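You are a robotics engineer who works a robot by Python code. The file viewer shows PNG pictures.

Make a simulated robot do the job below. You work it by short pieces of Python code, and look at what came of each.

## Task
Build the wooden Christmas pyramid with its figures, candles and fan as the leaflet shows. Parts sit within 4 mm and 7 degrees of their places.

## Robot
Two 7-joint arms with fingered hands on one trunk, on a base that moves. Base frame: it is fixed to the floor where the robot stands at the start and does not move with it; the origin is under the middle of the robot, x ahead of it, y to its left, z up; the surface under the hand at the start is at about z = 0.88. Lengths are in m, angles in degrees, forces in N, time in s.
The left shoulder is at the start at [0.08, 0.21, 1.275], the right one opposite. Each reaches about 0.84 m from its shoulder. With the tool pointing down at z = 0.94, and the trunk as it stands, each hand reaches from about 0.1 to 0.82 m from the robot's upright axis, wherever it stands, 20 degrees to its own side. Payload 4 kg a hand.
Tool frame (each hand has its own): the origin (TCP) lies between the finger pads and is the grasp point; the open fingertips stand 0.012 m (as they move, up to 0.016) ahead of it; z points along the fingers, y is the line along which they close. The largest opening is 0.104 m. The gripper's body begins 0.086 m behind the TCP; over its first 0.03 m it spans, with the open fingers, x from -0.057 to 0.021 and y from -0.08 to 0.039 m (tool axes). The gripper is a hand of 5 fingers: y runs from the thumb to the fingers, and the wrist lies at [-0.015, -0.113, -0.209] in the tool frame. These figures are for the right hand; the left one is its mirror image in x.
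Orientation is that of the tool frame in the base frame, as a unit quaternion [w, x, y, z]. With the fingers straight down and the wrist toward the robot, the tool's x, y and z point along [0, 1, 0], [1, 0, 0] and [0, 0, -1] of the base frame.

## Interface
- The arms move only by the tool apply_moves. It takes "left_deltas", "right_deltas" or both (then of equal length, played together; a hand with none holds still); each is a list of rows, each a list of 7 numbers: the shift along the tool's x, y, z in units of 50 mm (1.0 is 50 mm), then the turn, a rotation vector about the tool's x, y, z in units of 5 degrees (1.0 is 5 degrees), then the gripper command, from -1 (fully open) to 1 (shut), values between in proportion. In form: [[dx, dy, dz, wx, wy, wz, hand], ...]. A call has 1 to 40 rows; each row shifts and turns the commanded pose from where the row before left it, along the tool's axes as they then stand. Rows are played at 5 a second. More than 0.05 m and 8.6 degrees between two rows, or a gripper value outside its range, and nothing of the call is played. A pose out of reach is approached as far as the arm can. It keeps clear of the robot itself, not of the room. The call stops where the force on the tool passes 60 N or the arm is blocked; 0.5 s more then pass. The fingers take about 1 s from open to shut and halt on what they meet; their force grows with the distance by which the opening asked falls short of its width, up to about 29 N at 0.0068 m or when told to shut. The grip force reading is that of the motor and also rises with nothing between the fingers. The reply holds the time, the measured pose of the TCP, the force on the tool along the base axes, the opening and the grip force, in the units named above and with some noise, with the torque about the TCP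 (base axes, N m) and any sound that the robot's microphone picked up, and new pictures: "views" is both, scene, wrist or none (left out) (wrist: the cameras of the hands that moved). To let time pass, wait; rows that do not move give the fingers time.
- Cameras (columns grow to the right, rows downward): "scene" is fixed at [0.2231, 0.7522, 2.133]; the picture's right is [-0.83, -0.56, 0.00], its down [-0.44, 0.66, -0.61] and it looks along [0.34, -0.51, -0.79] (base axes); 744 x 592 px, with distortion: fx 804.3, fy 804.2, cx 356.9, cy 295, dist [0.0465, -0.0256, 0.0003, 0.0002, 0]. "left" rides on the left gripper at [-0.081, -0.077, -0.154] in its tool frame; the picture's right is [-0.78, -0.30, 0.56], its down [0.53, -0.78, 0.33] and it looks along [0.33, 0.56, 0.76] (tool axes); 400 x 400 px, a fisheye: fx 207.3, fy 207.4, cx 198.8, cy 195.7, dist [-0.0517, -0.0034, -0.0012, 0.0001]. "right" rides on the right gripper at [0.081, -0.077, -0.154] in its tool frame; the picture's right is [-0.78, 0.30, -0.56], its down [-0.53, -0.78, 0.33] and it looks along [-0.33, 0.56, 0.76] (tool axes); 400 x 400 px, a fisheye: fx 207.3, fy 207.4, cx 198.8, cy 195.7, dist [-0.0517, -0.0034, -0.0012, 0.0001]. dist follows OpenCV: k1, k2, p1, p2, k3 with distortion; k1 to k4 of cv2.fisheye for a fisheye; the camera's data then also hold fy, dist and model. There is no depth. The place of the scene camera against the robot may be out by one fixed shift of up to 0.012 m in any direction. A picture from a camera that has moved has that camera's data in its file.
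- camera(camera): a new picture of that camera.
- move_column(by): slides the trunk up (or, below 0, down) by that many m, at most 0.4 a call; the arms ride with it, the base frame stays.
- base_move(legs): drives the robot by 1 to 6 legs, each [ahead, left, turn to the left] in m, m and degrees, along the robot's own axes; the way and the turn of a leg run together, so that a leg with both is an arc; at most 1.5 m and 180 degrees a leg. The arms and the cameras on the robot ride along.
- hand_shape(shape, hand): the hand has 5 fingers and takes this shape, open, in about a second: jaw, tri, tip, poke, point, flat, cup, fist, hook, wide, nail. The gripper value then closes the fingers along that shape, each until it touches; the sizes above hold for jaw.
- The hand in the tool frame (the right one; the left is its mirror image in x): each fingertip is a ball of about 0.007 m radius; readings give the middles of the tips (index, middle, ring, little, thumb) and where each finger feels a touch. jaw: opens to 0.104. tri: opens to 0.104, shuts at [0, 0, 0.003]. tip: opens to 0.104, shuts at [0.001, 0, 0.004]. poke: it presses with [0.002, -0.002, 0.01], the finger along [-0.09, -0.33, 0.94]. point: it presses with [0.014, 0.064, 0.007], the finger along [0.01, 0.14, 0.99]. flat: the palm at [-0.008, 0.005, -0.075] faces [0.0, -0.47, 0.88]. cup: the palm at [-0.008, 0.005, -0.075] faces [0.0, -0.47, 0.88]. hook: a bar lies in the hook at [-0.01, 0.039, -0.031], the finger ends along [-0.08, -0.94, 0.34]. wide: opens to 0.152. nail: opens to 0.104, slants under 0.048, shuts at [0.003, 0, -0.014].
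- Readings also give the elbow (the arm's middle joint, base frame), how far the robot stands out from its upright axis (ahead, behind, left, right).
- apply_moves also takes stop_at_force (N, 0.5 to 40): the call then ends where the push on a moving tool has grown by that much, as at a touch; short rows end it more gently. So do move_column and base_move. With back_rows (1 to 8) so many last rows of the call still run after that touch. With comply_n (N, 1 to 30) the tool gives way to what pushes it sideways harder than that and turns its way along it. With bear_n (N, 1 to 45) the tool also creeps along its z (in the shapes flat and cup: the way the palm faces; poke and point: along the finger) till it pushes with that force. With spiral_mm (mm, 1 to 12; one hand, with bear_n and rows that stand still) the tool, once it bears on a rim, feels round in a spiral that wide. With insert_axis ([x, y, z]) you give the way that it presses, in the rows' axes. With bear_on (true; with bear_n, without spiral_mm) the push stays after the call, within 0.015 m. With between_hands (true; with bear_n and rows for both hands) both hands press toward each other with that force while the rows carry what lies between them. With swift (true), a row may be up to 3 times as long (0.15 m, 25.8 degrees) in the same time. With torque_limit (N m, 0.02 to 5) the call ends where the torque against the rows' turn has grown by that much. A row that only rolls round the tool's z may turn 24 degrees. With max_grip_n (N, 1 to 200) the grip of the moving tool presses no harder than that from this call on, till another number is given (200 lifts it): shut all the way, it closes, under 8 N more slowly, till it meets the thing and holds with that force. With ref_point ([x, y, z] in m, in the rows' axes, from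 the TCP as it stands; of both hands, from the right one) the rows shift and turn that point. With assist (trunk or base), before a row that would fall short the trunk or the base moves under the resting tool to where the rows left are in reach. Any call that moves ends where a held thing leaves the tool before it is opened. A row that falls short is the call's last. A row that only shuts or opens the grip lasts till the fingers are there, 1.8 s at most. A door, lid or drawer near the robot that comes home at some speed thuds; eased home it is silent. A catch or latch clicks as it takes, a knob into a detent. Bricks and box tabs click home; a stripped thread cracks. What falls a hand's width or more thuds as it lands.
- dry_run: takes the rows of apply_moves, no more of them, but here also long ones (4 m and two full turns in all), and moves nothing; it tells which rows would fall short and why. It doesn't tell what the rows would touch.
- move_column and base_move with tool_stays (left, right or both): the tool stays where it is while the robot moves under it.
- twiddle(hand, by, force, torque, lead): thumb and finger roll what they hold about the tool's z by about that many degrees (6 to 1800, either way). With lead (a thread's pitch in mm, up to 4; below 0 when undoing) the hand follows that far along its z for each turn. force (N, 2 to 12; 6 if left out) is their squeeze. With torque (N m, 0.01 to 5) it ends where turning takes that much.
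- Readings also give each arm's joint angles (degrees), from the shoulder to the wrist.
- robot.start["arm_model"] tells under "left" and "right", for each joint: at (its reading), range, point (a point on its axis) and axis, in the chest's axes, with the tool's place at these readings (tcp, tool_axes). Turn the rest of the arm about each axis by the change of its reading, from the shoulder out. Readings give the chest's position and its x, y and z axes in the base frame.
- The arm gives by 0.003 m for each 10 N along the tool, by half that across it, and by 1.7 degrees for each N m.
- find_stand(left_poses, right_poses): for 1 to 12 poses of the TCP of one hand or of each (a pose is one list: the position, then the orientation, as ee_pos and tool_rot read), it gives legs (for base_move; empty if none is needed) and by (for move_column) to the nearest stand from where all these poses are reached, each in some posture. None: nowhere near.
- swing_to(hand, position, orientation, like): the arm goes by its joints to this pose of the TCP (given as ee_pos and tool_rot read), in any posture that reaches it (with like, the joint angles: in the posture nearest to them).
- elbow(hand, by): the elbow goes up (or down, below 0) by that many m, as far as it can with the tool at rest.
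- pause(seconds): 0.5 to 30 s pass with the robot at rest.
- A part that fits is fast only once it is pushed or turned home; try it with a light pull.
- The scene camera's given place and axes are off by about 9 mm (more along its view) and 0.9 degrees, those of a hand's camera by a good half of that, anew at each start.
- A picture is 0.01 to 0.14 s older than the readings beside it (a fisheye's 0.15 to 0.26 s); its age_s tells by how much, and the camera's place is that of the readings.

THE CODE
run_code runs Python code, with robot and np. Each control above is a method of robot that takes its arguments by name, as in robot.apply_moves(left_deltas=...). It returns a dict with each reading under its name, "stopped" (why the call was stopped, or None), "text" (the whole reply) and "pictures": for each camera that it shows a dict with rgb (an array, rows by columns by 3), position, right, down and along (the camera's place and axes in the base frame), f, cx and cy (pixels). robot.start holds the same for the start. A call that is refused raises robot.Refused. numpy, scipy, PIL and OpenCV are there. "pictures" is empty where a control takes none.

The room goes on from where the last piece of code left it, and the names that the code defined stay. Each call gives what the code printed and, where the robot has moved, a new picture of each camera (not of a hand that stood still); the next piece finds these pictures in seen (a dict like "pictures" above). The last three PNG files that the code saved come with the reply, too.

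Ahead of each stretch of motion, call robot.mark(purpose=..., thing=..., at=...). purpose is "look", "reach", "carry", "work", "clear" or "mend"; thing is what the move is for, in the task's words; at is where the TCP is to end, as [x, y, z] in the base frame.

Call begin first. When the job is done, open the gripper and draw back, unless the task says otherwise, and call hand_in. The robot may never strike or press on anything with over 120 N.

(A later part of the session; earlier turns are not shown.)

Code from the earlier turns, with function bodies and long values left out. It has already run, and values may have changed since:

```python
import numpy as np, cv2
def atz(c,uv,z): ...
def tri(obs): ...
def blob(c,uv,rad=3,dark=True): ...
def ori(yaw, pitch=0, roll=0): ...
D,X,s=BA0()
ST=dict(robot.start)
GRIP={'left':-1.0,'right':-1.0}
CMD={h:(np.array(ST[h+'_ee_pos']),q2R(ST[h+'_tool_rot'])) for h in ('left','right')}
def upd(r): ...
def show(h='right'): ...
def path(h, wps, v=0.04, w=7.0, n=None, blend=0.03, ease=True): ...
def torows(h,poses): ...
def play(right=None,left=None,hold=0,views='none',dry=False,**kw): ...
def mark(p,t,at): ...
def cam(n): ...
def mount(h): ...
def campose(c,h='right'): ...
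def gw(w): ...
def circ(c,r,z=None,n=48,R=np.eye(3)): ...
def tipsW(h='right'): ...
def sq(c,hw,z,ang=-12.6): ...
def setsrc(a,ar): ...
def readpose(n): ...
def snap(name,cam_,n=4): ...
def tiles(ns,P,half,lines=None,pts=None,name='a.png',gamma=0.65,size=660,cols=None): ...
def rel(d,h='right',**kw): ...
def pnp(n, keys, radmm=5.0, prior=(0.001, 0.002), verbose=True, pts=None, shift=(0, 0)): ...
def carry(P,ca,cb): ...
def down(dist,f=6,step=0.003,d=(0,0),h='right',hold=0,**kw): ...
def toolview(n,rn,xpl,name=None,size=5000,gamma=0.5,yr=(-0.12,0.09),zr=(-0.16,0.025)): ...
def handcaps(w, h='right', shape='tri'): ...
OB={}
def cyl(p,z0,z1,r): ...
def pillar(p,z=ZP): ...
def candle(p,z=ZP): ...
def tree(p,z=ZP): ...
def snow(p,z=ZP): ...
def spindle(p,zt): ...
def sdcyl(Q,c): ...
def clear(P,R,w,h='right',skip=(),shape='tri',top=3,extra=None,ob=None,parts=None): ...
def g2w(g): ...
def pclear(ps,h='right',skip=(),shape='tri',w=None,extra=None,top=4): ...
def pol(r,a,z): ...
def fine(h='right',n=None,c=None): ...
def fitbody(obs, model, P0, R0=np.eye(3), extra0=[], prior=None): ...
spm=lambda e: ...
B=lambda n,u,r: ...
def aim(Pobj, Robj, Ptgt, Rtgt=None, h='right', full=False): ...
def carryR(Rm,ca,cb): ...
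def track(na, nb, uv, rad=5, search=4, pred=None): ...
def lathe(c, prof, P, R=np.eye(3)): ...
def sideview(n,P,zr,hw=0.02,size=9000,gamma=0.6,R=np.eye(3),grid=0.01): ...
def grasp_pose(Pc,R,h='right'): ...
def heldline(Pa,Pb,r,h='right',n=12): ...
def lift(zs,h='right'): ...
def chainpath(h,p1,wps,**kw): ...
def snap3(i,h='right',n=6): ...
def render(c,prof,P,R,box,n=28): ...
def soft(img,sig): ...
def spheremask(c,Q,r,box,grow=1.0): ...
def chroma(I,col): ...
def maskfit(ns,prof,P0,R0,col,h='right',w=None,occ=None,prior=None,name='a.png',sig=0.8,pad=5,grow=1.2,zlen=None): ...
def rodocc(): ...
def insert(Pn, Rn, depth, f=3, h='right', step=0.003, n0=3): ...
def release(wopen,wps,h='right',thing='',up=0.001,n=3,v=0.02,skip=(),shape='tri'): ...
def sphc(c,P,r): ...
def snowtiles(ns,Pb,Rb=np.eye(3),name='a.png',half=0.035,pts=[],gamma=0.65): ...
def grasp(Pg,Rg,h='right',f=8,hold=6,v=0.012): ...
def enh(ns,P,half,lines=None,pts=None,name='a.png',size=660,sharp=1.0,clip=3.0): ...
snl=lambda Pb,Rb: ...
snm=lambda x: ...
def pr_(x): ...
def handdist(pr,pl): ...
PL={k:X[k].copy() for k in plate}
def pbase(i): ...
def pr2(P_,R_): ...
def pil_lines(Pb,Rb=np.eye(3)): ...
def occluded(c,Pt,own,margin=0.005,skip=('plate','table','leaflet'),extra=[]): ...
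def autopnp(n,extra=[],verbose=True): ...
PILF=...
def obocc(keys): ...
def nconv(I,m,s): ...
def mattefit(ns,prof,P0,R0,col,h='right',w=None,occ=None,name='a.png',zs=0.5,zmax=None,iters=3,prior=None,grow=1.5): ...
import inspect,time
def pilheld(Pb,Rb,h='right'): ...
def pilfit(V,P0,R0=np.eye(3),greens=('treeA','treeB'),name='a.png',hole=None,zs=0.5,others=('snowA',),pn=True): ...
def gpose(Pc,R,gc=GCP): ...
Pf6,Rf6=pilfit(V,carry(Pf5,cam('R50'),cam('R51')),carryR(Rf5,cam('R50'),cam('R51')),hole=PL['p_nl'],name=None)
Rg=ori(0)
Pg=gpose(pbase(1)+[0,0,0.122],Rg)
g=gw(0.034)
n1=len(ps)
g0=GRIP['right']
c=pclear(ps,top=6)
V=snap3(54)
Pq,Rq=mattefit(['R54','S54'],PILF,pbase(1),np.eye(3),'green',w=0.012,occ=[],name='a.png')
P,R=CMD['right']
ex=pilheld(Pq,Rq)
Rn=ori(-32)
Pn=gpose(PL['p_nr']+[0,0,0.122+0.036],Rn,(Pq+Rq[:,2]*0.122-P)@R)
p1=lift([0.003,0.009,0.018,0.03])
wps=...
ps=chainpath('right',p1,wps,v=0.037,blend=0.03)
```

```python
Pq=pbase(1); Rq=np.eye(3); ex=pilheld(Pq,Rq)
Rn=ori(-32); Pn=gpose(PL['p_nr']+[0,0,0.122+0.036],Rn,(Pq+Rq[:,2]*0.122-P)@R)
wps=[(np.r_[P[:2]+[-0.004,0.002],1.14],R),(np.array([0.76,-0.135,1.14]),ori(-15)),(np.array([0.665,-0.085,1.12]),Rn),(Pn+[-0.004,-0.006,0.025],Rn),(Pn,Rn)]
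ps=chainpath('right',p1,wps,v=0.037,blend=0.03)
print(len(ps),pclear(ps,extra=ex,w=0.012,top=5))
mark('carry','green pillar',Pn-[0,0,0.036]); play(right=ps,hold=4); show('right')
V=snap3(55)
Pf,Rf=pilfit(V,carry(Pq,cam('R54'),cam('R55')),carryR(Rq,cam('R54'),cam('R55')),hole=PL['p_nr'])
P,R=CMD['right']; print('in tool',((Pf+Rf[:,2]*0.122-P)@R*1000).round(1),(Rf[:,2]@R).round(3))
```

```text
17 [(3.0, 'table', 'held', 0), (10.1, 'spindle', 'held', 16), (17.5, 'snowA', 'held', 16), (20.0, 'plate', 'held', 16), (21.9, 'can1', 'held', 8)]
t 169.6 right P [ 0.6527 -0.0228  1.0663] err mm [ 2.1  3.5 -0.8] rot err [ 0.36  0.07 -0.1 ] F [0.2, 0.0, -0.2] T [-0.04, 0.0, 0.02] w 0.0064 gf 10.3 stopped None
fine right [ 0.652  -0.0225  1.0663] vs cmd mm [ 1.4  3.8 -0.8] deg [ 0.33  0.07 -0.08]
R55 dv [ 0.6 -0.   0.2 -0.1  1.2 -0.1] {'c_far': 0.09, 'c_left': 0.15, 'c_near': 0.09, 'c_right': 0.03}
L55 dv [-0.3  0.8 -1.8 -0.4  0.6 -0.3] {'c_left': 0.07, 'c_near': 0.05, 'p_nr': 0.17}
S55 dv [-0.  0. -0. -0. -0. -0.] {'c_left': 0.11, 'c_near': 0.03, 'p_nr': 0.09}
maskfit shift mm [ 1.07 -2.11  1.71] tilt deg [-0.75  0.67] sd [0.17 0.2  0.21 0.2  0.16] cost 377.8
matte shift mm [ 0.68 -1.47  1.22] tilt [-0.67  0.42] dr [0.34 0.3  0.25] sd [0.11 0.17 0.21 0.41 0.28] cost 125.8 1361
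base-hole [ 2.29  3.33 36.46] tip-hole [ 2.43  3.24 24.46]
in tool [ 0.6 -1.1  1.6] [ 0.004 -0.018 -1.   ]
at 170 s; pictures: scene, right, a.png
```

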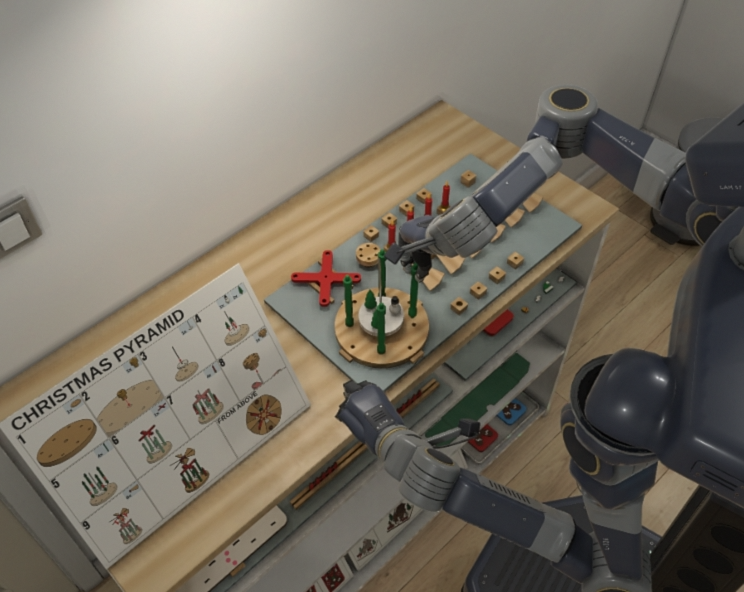

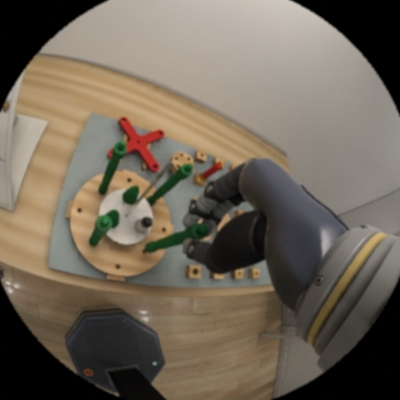

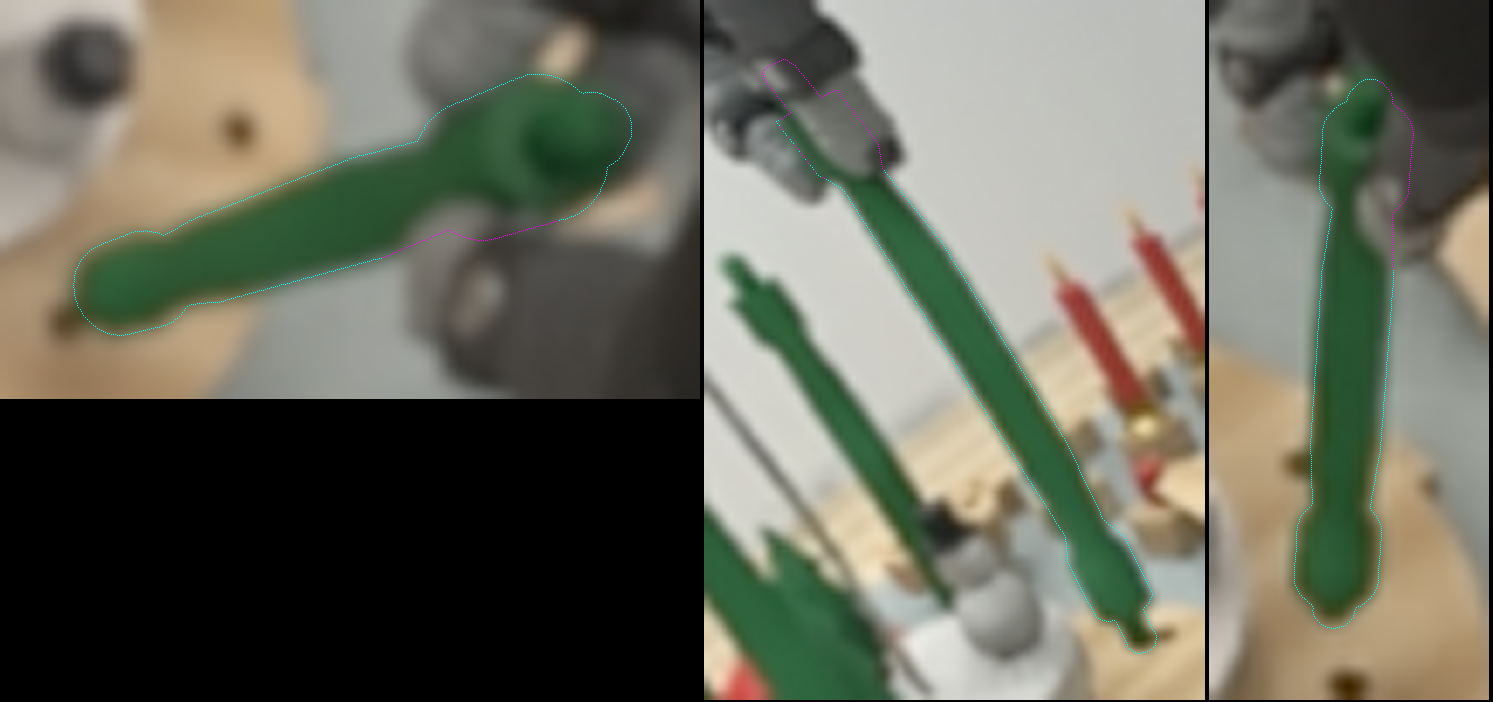

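```python
def approach(Pn,Rn=None,h='right',hold=4,nv=3,dz=0.009):
    # sideways part first, last dz straight down (takes up the joints' play the same way as the insertion)
    P,R=CMD[h]; Rn=R if Rn is None else Rn; g=GRIP[h]
    up=Pn+[0,0,min(dz,max(0.002,(P[2]-Pn[2])*0.6))]
    ps=path(h,[(up,Rn)],n=max(2,int(np.ceil(np.linalg.norm(up-P)/0.012))),ease=False)+[(up+(Pn-up)*u,Rn,g) for u in np.array([0.5,0.85,1.0])]
    r=play(**{h:ps},hold=hold); show(h); return r
P,R=CMD['right']; tip=Pf-Rf[:,2]*0.012
approach(P+(PL['p_nr']+[0,0,0.002]-tip)+[0.0005,0.0014,0])
V=snap3(56)
Pf2,Rf2=pilfit(V,carry(Pf,cam('R55'),cam('R56')),carryR(Rf,cam('R55'),cam('R56')),hole=PL['p_nr'])
tiles(['L56','S56','R56'],PL['p_nr']+[0,0,0.005],0.015,lines=[circ(PL['p_nr'],0.004)],name='b.png',size=500)
```

```text
t 171.5 right P [ 0.6497 -0.0263  1.0443] err mm [-0.3 -1.9  0.5] rot err [ 0.02 -0.   -0.02] F [-0.1, -0.3, -0.2] T [0.03, 0.0, -0.03] w 0.0079 gf 9.3 stopped None
fine right [ 0.6499 -0.0272  1.0448] vs cmd mm [-0.1 -2.8  0.9] deg [0.04 0.01 0.02]
R56 dv [ 0.6 -0.5 -0.2 -0.4  0.6  0.3] {'c_far': 0.08, 'c_left': 0.17, 'c_near': 0.1, 'c_right': 0.1}
L56 dv [ 0.   0.5 -0.8 -0.8  0.2 -0. ] {'c_left': 0.06, 'c_near': 0.05}
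S56 dv [-0.   0.1 -0.  -0.1 -0.  -0. ] {'c_left': 0.06, 'c_near': 0.04}
maskfit shift mm [-2.83  1.16  1.86] tilt deg [ 0.62 -0.42] sd [0.15 0.2  0.2  0.2  0.15] cost 392.6
matte shift mm [-3.61  2.9   1.27] tilt [ 0.92 -1.27] dr [0.34 0.41 0.36] sd [0.11 0.16 0.22 0.43 0.28] cost 137.8 1384
base-hole [-3.31  2.65 15.87] tip-hole [-3.5   2.92  3.88]
at 172 s; pictures: scene, right, a.png, b.png
```

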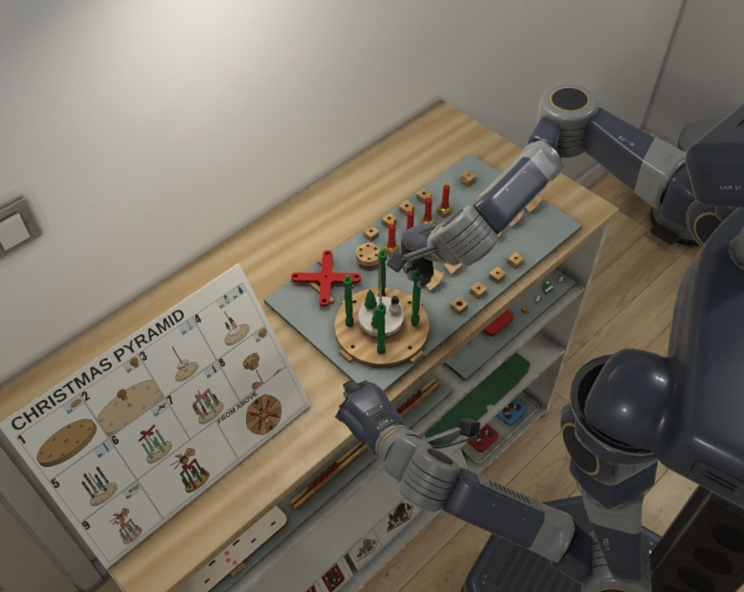

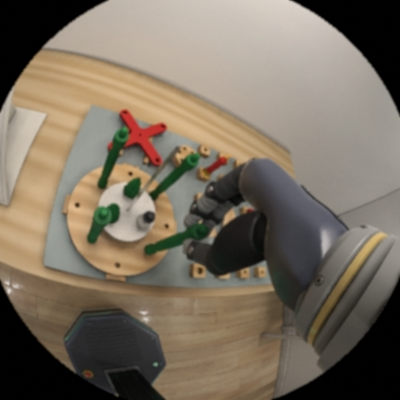

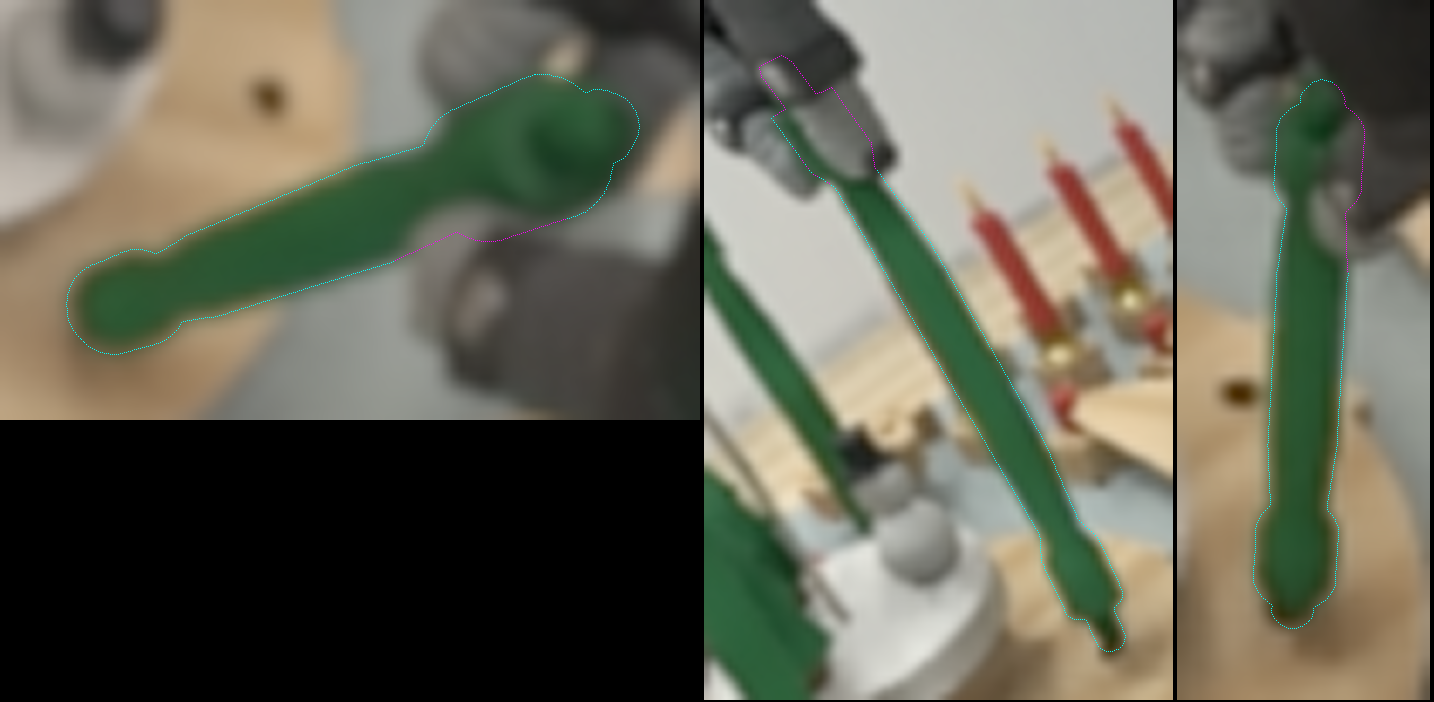

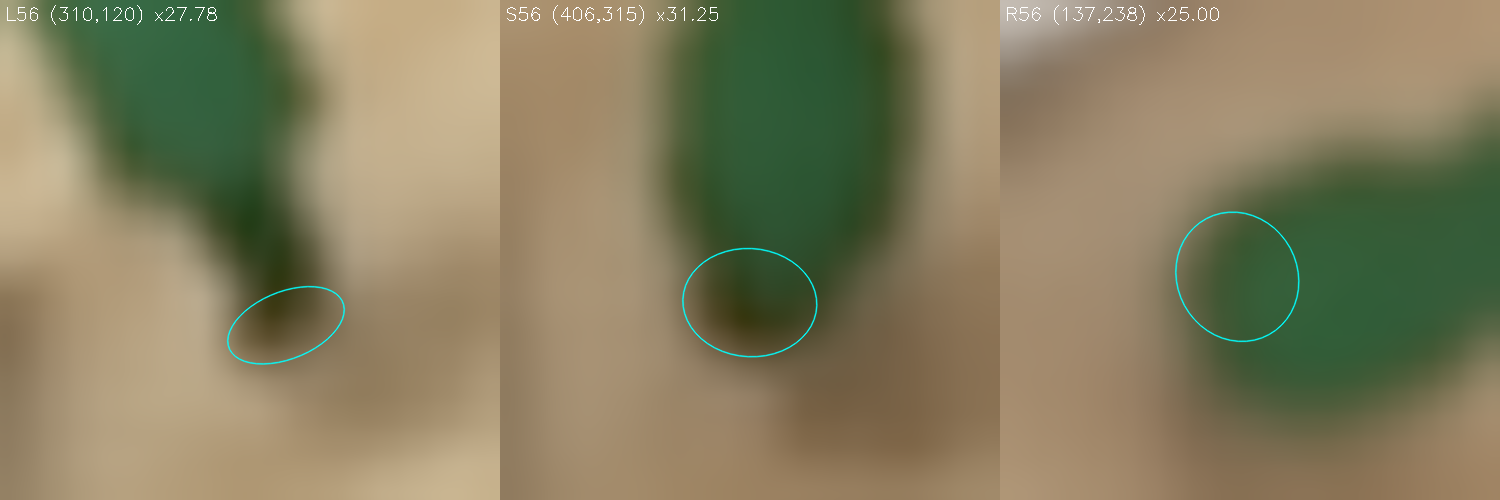

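```python
P,R=CMD['right']; zb=P[2]-(1.0314-0.9065)
P0=Pf2.copy(); P0[2]=zb; P0[:2]+=[0.001,-0.0015]
Pf2,Rf2=pilfit(V,P0,Rf2,hole=PL['p_nr'],zs=0.03,pn=False)
print('in tool',((Pf2+Rf2[:,2]*0.122-P)@R*1000).round(1),(Rf2[:,2]@R).round(3))
for n in V: print(n,cam(n)['position'].round(3))
P55=readpose('R55') if False else None
P0=Pf.copy(); P0[2]=1.0663-0.1249
_=pilfit(['R55','L55','S55'],P0,Rf,hole=PL['p_nr'],zs=0.03,pn=False,name=None)
print(ST['right_fingertips'],ST['right_touch'])
```

```text
maskfit shift mm [-0.12 -0.35  2.35] tilt deg [ 0.62 -0.48] sd [0.16 0.2  0.22 0.21 0.15] cost 414.0
matte shift mm [-0.68  0.91  0.03] tilt [ 0.84 -1.06] dr [0.33 0.37 0.34] sd [0.11 0.15 0.03 0.45 0.32] cost 141.5 1350
base-hole [-2.99  2.06 13.68] tip-hole [-3.16  2.28  1.68]
in tool [ 0.8 -1.2  2.9] [-0.003  0.017 -1.   ]
R56 [0.625 0.082 1.204]
L56 [0.441 0.196 1.074]
S56 [0.226 0.753 2.128]
maskfit shift mm [ 0.58 -0.82  1.19] tilt deg [-0.67  0.47] sd [0.16 0.2  0.19 0.2  0.15] cost 553.8
matte shift mm [ 0.21 -0.4   0.02] tilt [-0.64  0.45] dr [0.28 0.34 0.27] sd [0.11 0.16 0.03 0.44 0.3 ] cost 140.9 1328
base-hole [ 2.51  2.93 35.21] tip-hole [ 2.64  2.83 23.21]
[[0.0081, 0.0089, 0.0039], [-0.0095, 0.0069, 0.0028], [-0.0253, -0.004, -0.0663], [-0.0373, -0.0049, -0.0705], [0.0002, -0.013, 0.0027]] [[0.0058, 0.0062, 0.004], [-0.0049, 0.004, 0.0042], None, None, [0.0014, -0.0079, 0.0044]]
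at 172 s; pictures: a.png
```

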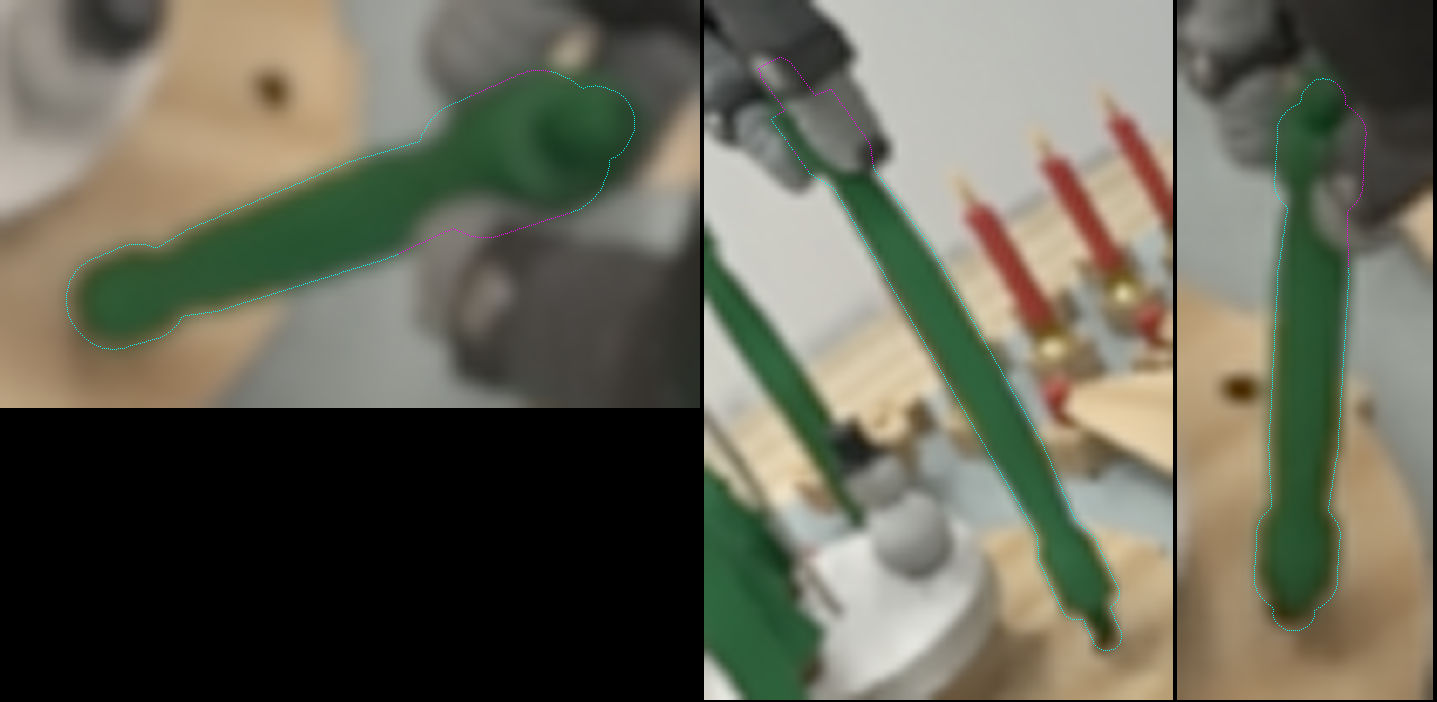

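```python
P,R=CMD['right']
Pn=P+[0.0032,-0.0024,0]
play(right=[(Pn,R,1),(Pn-[0,0,0.001],R,1)],hold=3); show('right')
V=snap3(57)
P0=carry(Pf2,cam('R56'),cam('R57')); P0[2]=CMD['right'][0][2]-0.1245
Pf3,Rf3=pilfit(V,P0,carryR(Rf2,cam('R56'),cam('R57')),hole=PL['p_nr'],zs=0.1)
tiles(['L57','S57','R57'],PL['p_nr']+[0,0,0.005],0.015,lines=[circ(PL['p_nr'],0.004)],name='b.png',size=500)
```

```text
t 172.7 right P [ 0.6528 -0.03    1.0443] err mm [-0.3 -0.4  0.5] rot err [-0.02 -0.02 -0.04] F [0.2, -0.9, 1.1] T [-0.03, 0.02, -0.01] w 0.0079 gf 10.4 stopped None
fine right [ 0.653  -0.0299  1.0444] vs cmd mm [-0.1 -0.4  0.7] deg [-0.07  0.07 -0.03]
R57 dv [-0.  -0.9 -0.4  0.9 -0.8  0.2] {'c_far': 0.02, 'c_left': 0.12, 'c_near': 0.14, 'c_right': 0.06}
L57 dv [-0.2  0.6 -1.2 -0.9 -0.1 -0.1] {'c_left': 0.08, 'c_near': 0.07}
S57 dv [-0.   0.1 -0.  -0.1 -0.  -0. ] {'c_left': 0.07, 'c_near': 0.05}
maskfit shift mm [ 1.36 -0.62  1.64] tilt deg [ 0.79 -0.52] sd [0.16 0.2  0.21 0.2  0.15] cost 403.3
matte shift mm [0.83 0.69 0.12] tilt [ 0.95 -1.22] dr [0.34 0.32 0.24] sd [0.11 0.16 0.1  0.42 0.29] cost 123.3 1390
base-hole [ 0.64  0.36 13.85] tip-hole [0.44 0.61 1.85]
at 173 s; pictures: scene, right, a.png, b.png
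```

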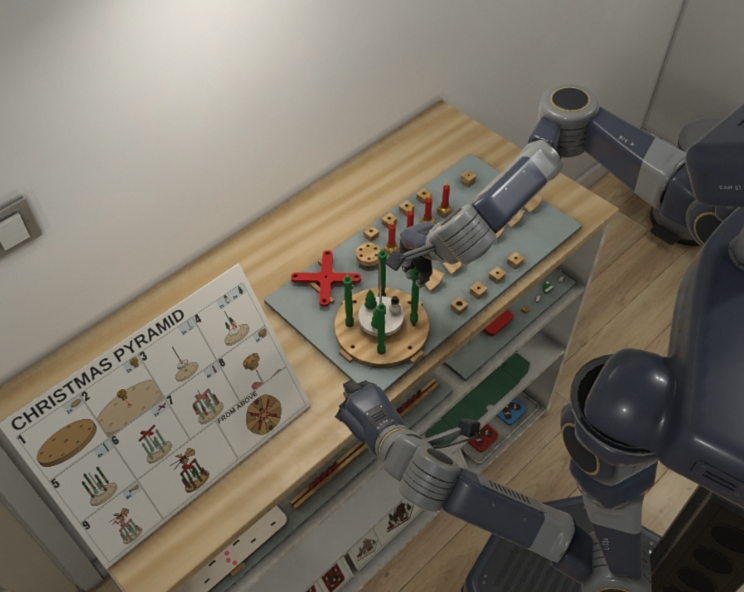

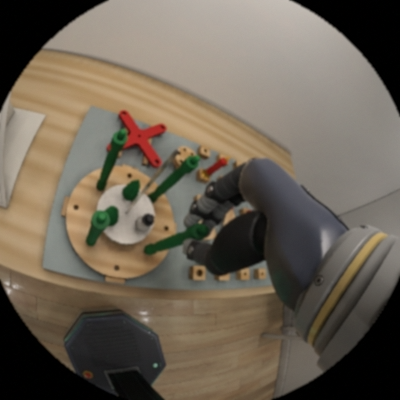

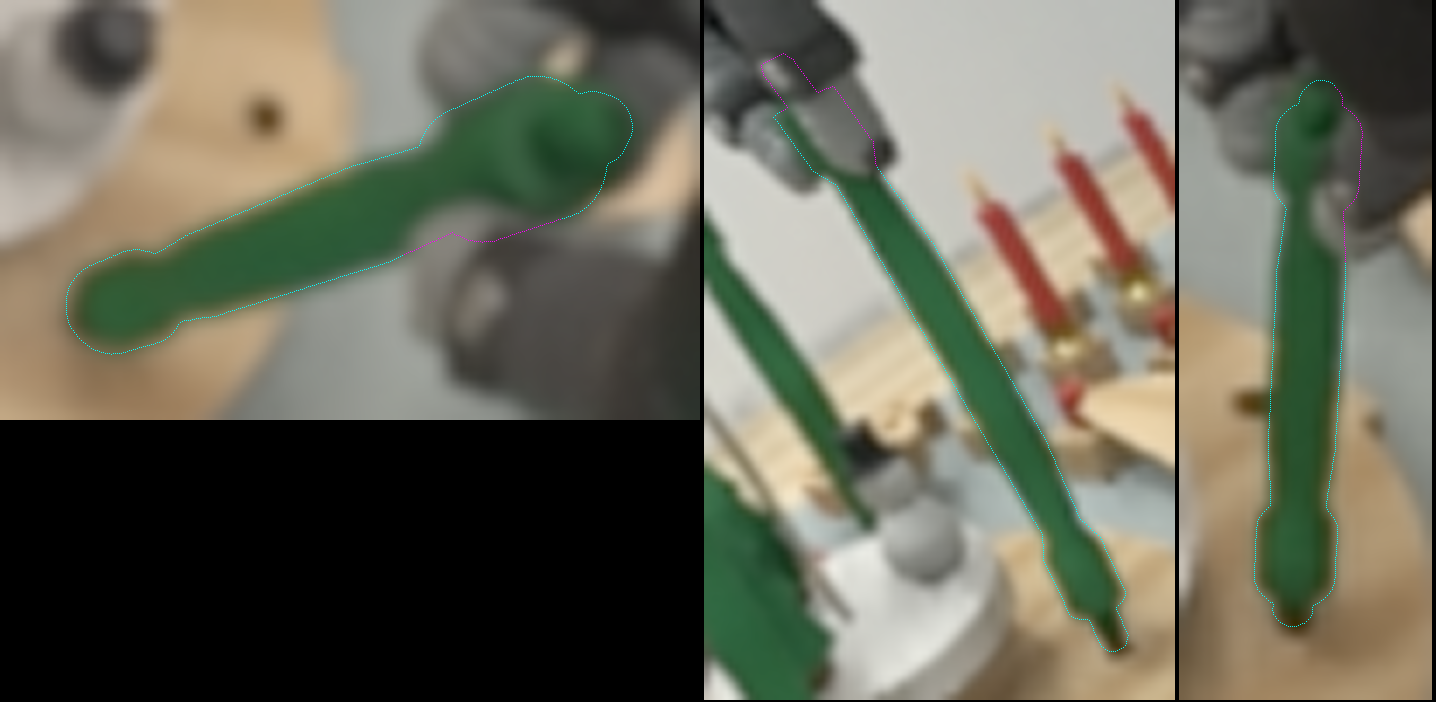

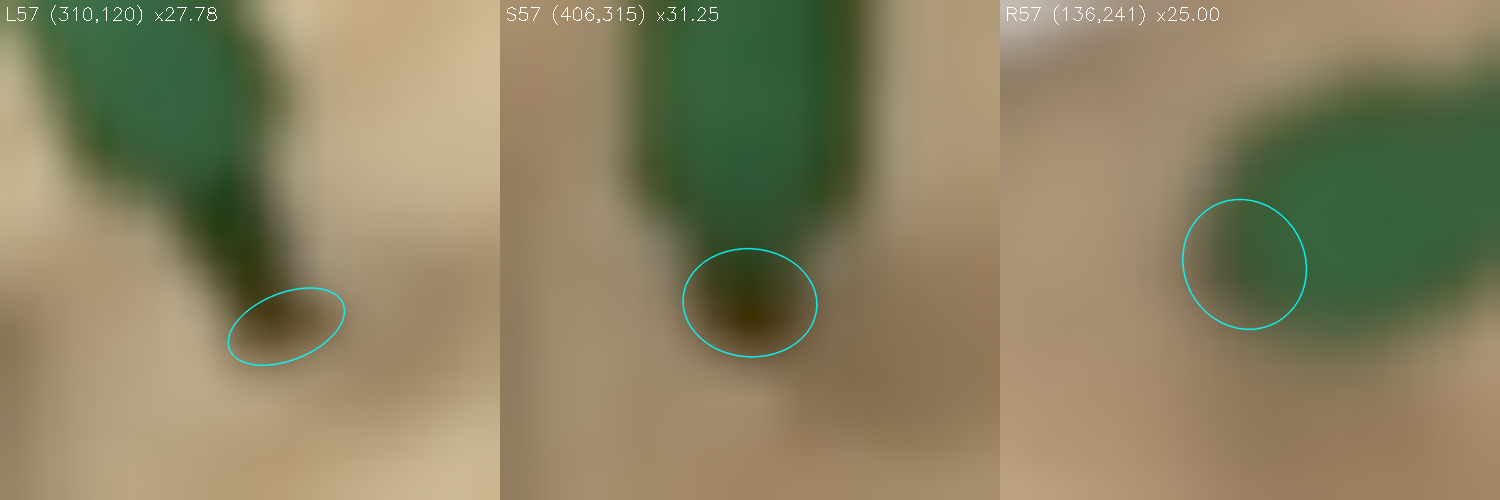

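```python
P,R=CMD['right']
r=insert(P+[-0.0004,-0.0006,0.0],R,0.0148,f=3,n0=1,step=0.0025)
V=snap3(58)
P0=carry(Pf3,cam('R57'),cam('R58')); P0[2]=CMD['right'][0][2]-0.1245
Pf4,Rf4=pilfit(V,P0,carryR(Rf3,cam('R57'),cam('R58')),hole=PL['p_nr'],zs=0.1,name=None)
tiles(['L58','S58','R58'],PL['p_nr']+[0,0,0.005],0.015,lines=[circ(PL['p_nr'],0.004)],name='b.png',size=500)
```

```text
t 175.2 right P [ 0.6526 -0.03    1.0288] err mm [0. 0. 0.] rot err [0. 0. 0.] F [0.0, -0.4, -0.2] T [0.0, 0.02, 0.02] w 0.0079 gf 10.1 stopped stopped in row 8 (right hand): the force on the tool changed by as much as was asked; the commanded pose now lies on the row's line, as far along as the tool got
below aim mm 15.6 [[0.0081, 0.0089, 0.0039], [-0.0084, 0.0082, 0.0028], [-0.0253, -0.004, -0.0663], [-0.0373, -0.0049, -0.0705], [-0.0013, -0.0141, 0.0016]] [[0.0064, 0.0053, 0.0041], [-0.0051, 0.0036, 0.0043], None, None, [0.0008, -0.0075, 0.0026]]
fine right [ 0.653  -0.0298  1.0304] vs cmd mm [0.4 0.2 1.6] deg [-0.01  0.   -0.01]
R58 dv [-0.2 -0.7 -0.6  0.3 -0.5 -0.7] {'c_far': 0.1, 'c_left': 0.1, 'c_near': 0.06, 'c_right': 0.12}
L58 dv [ 0.1  0.6 -0.7 -0.7  0.1  0.1] {'c_left': 0.05, 'c_near': 0.05}
S58 dv [-0.   0.1 -0.  -0.1 -0.  -0. ] {'c_left': 0.06, 'c_near': 0.04}
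maskfit shift mm [ 0.99 -1.3   1.89] tilt deg [ 0.73 -0.42] sd [0.15 0.2  0.22 0.21 0.15] cost 460.8
matte shift mm [ 0.54 -0.01  0.45] tilt [ 0.79 -0.97] dr [0.42 0.28 0.2 ] sd [0.11 0.16 0.15 0.46 0.3 ] cost 189.1 1368
base-hole [0.3  0.05 0.11] tip-hole [  0.13   0.25 -11.89]
at 175 s; pictures: scene, right, b.png
```

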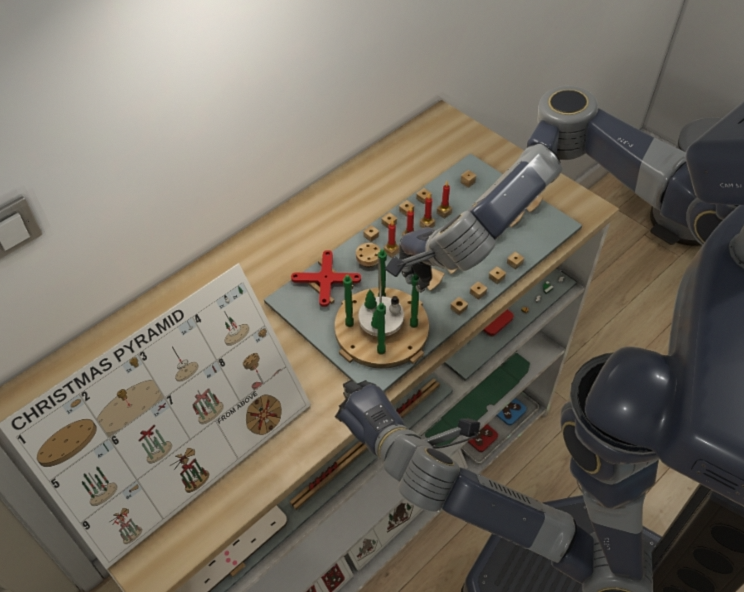

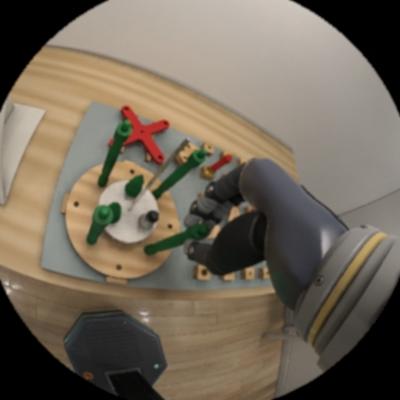

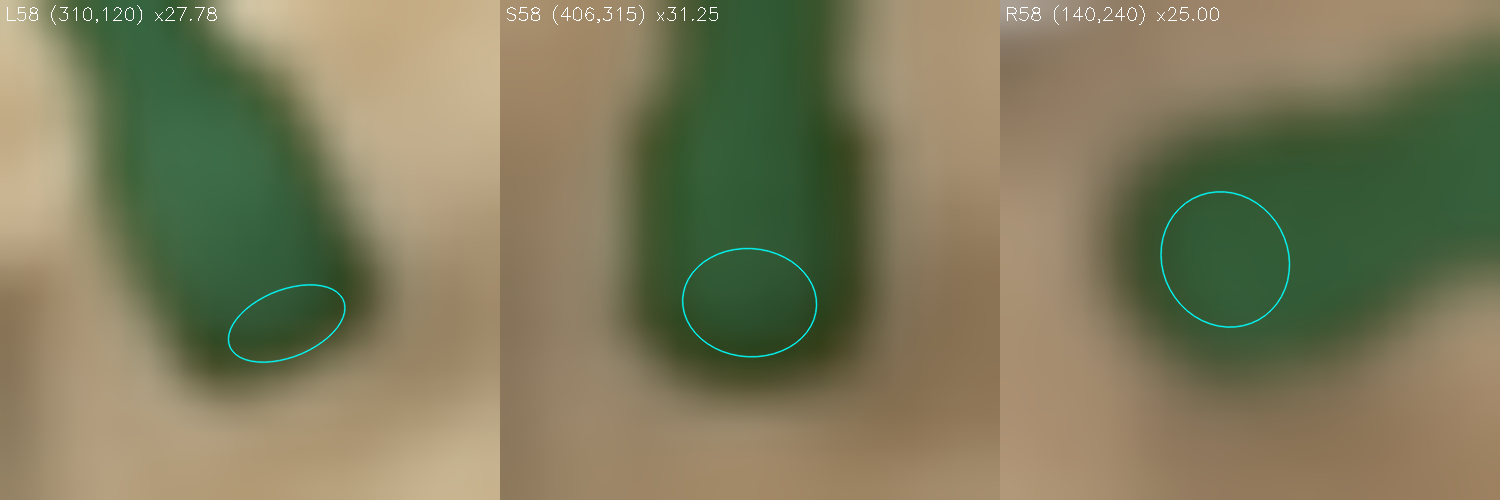

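```python
OB['p_nr']=pillar(PL['p_nr'])
CX=np.array([0.8558,-0.0305,0.906])
print([k for k in X if k.startswith('x') or 'cr' in k], list(X.keys()))
tiles(['R54','R53'],CX,0.085,name='a.png',size=750)
tiles(['S53','R44'],CX,0.085,name='b.png',size=750)
tiles(['L30','R27'],CX,0.085,name='c.png',size=750)
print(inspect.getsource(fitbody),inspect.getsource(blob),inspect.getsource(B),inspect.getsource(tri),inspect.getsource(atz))
```

```text
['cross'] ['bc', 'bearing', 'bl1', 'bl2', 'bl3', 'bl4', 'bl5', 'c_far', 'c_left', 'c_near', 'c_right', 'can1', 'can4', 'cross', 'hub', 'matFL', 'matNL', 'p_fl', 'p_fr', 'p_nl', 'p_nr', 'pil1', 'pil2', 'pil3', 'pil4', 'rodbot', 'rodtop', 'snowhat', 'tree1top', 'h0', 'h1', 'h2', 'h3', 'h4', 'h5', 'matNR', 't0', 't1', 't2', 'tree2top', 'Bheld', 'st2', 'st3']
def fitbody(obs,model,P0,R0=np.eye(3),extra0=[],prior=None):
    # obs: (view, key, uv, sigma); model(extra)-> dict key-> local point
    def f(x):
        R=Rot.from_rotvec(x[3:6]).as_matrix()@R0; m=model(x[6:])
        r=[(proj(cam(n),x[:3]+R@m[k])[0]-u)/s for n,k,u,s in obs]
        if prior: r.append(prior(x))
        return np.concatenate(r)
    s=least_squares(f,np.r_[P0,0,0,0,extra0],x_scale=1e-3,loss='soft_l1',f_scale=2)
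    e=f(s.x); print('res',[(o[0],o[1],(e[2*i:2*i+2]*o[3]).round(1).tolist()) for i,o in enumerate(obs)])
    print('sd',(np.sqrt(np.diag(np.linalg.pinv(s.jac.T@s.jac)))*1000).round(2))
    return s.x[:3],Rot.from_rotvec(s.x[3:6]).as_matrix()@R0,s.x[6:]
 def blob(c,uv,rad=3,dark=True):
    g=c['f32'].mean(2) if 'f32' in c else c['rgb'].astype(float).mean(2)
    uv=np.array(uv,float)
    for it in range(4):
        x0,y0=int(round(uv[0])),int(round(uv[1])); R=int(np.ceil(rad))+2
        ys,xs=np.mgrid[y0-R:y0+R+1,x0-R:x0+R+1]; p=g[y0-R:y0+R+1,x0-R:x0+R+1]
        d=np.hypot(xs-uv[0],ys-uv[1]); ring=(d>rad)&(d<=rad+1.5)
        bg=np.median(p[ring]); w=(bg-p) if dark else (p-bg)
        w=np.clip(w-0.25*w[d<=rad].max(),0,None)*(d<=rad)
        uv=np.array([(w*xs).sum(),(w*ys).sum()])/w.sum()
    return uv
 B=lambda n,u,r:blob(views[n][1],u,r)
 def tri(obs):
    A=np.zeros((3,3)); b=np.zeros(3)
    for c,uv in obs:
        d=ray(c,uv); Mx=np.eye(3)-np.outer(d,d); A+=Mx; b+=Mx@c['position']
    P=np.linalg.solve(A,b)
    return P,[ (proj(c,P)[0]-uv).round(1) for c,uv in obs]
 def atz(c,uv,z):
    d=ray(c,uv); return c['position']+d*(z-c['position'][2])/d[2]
at 175 s; pictures: a.png, b.png, c.png
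```

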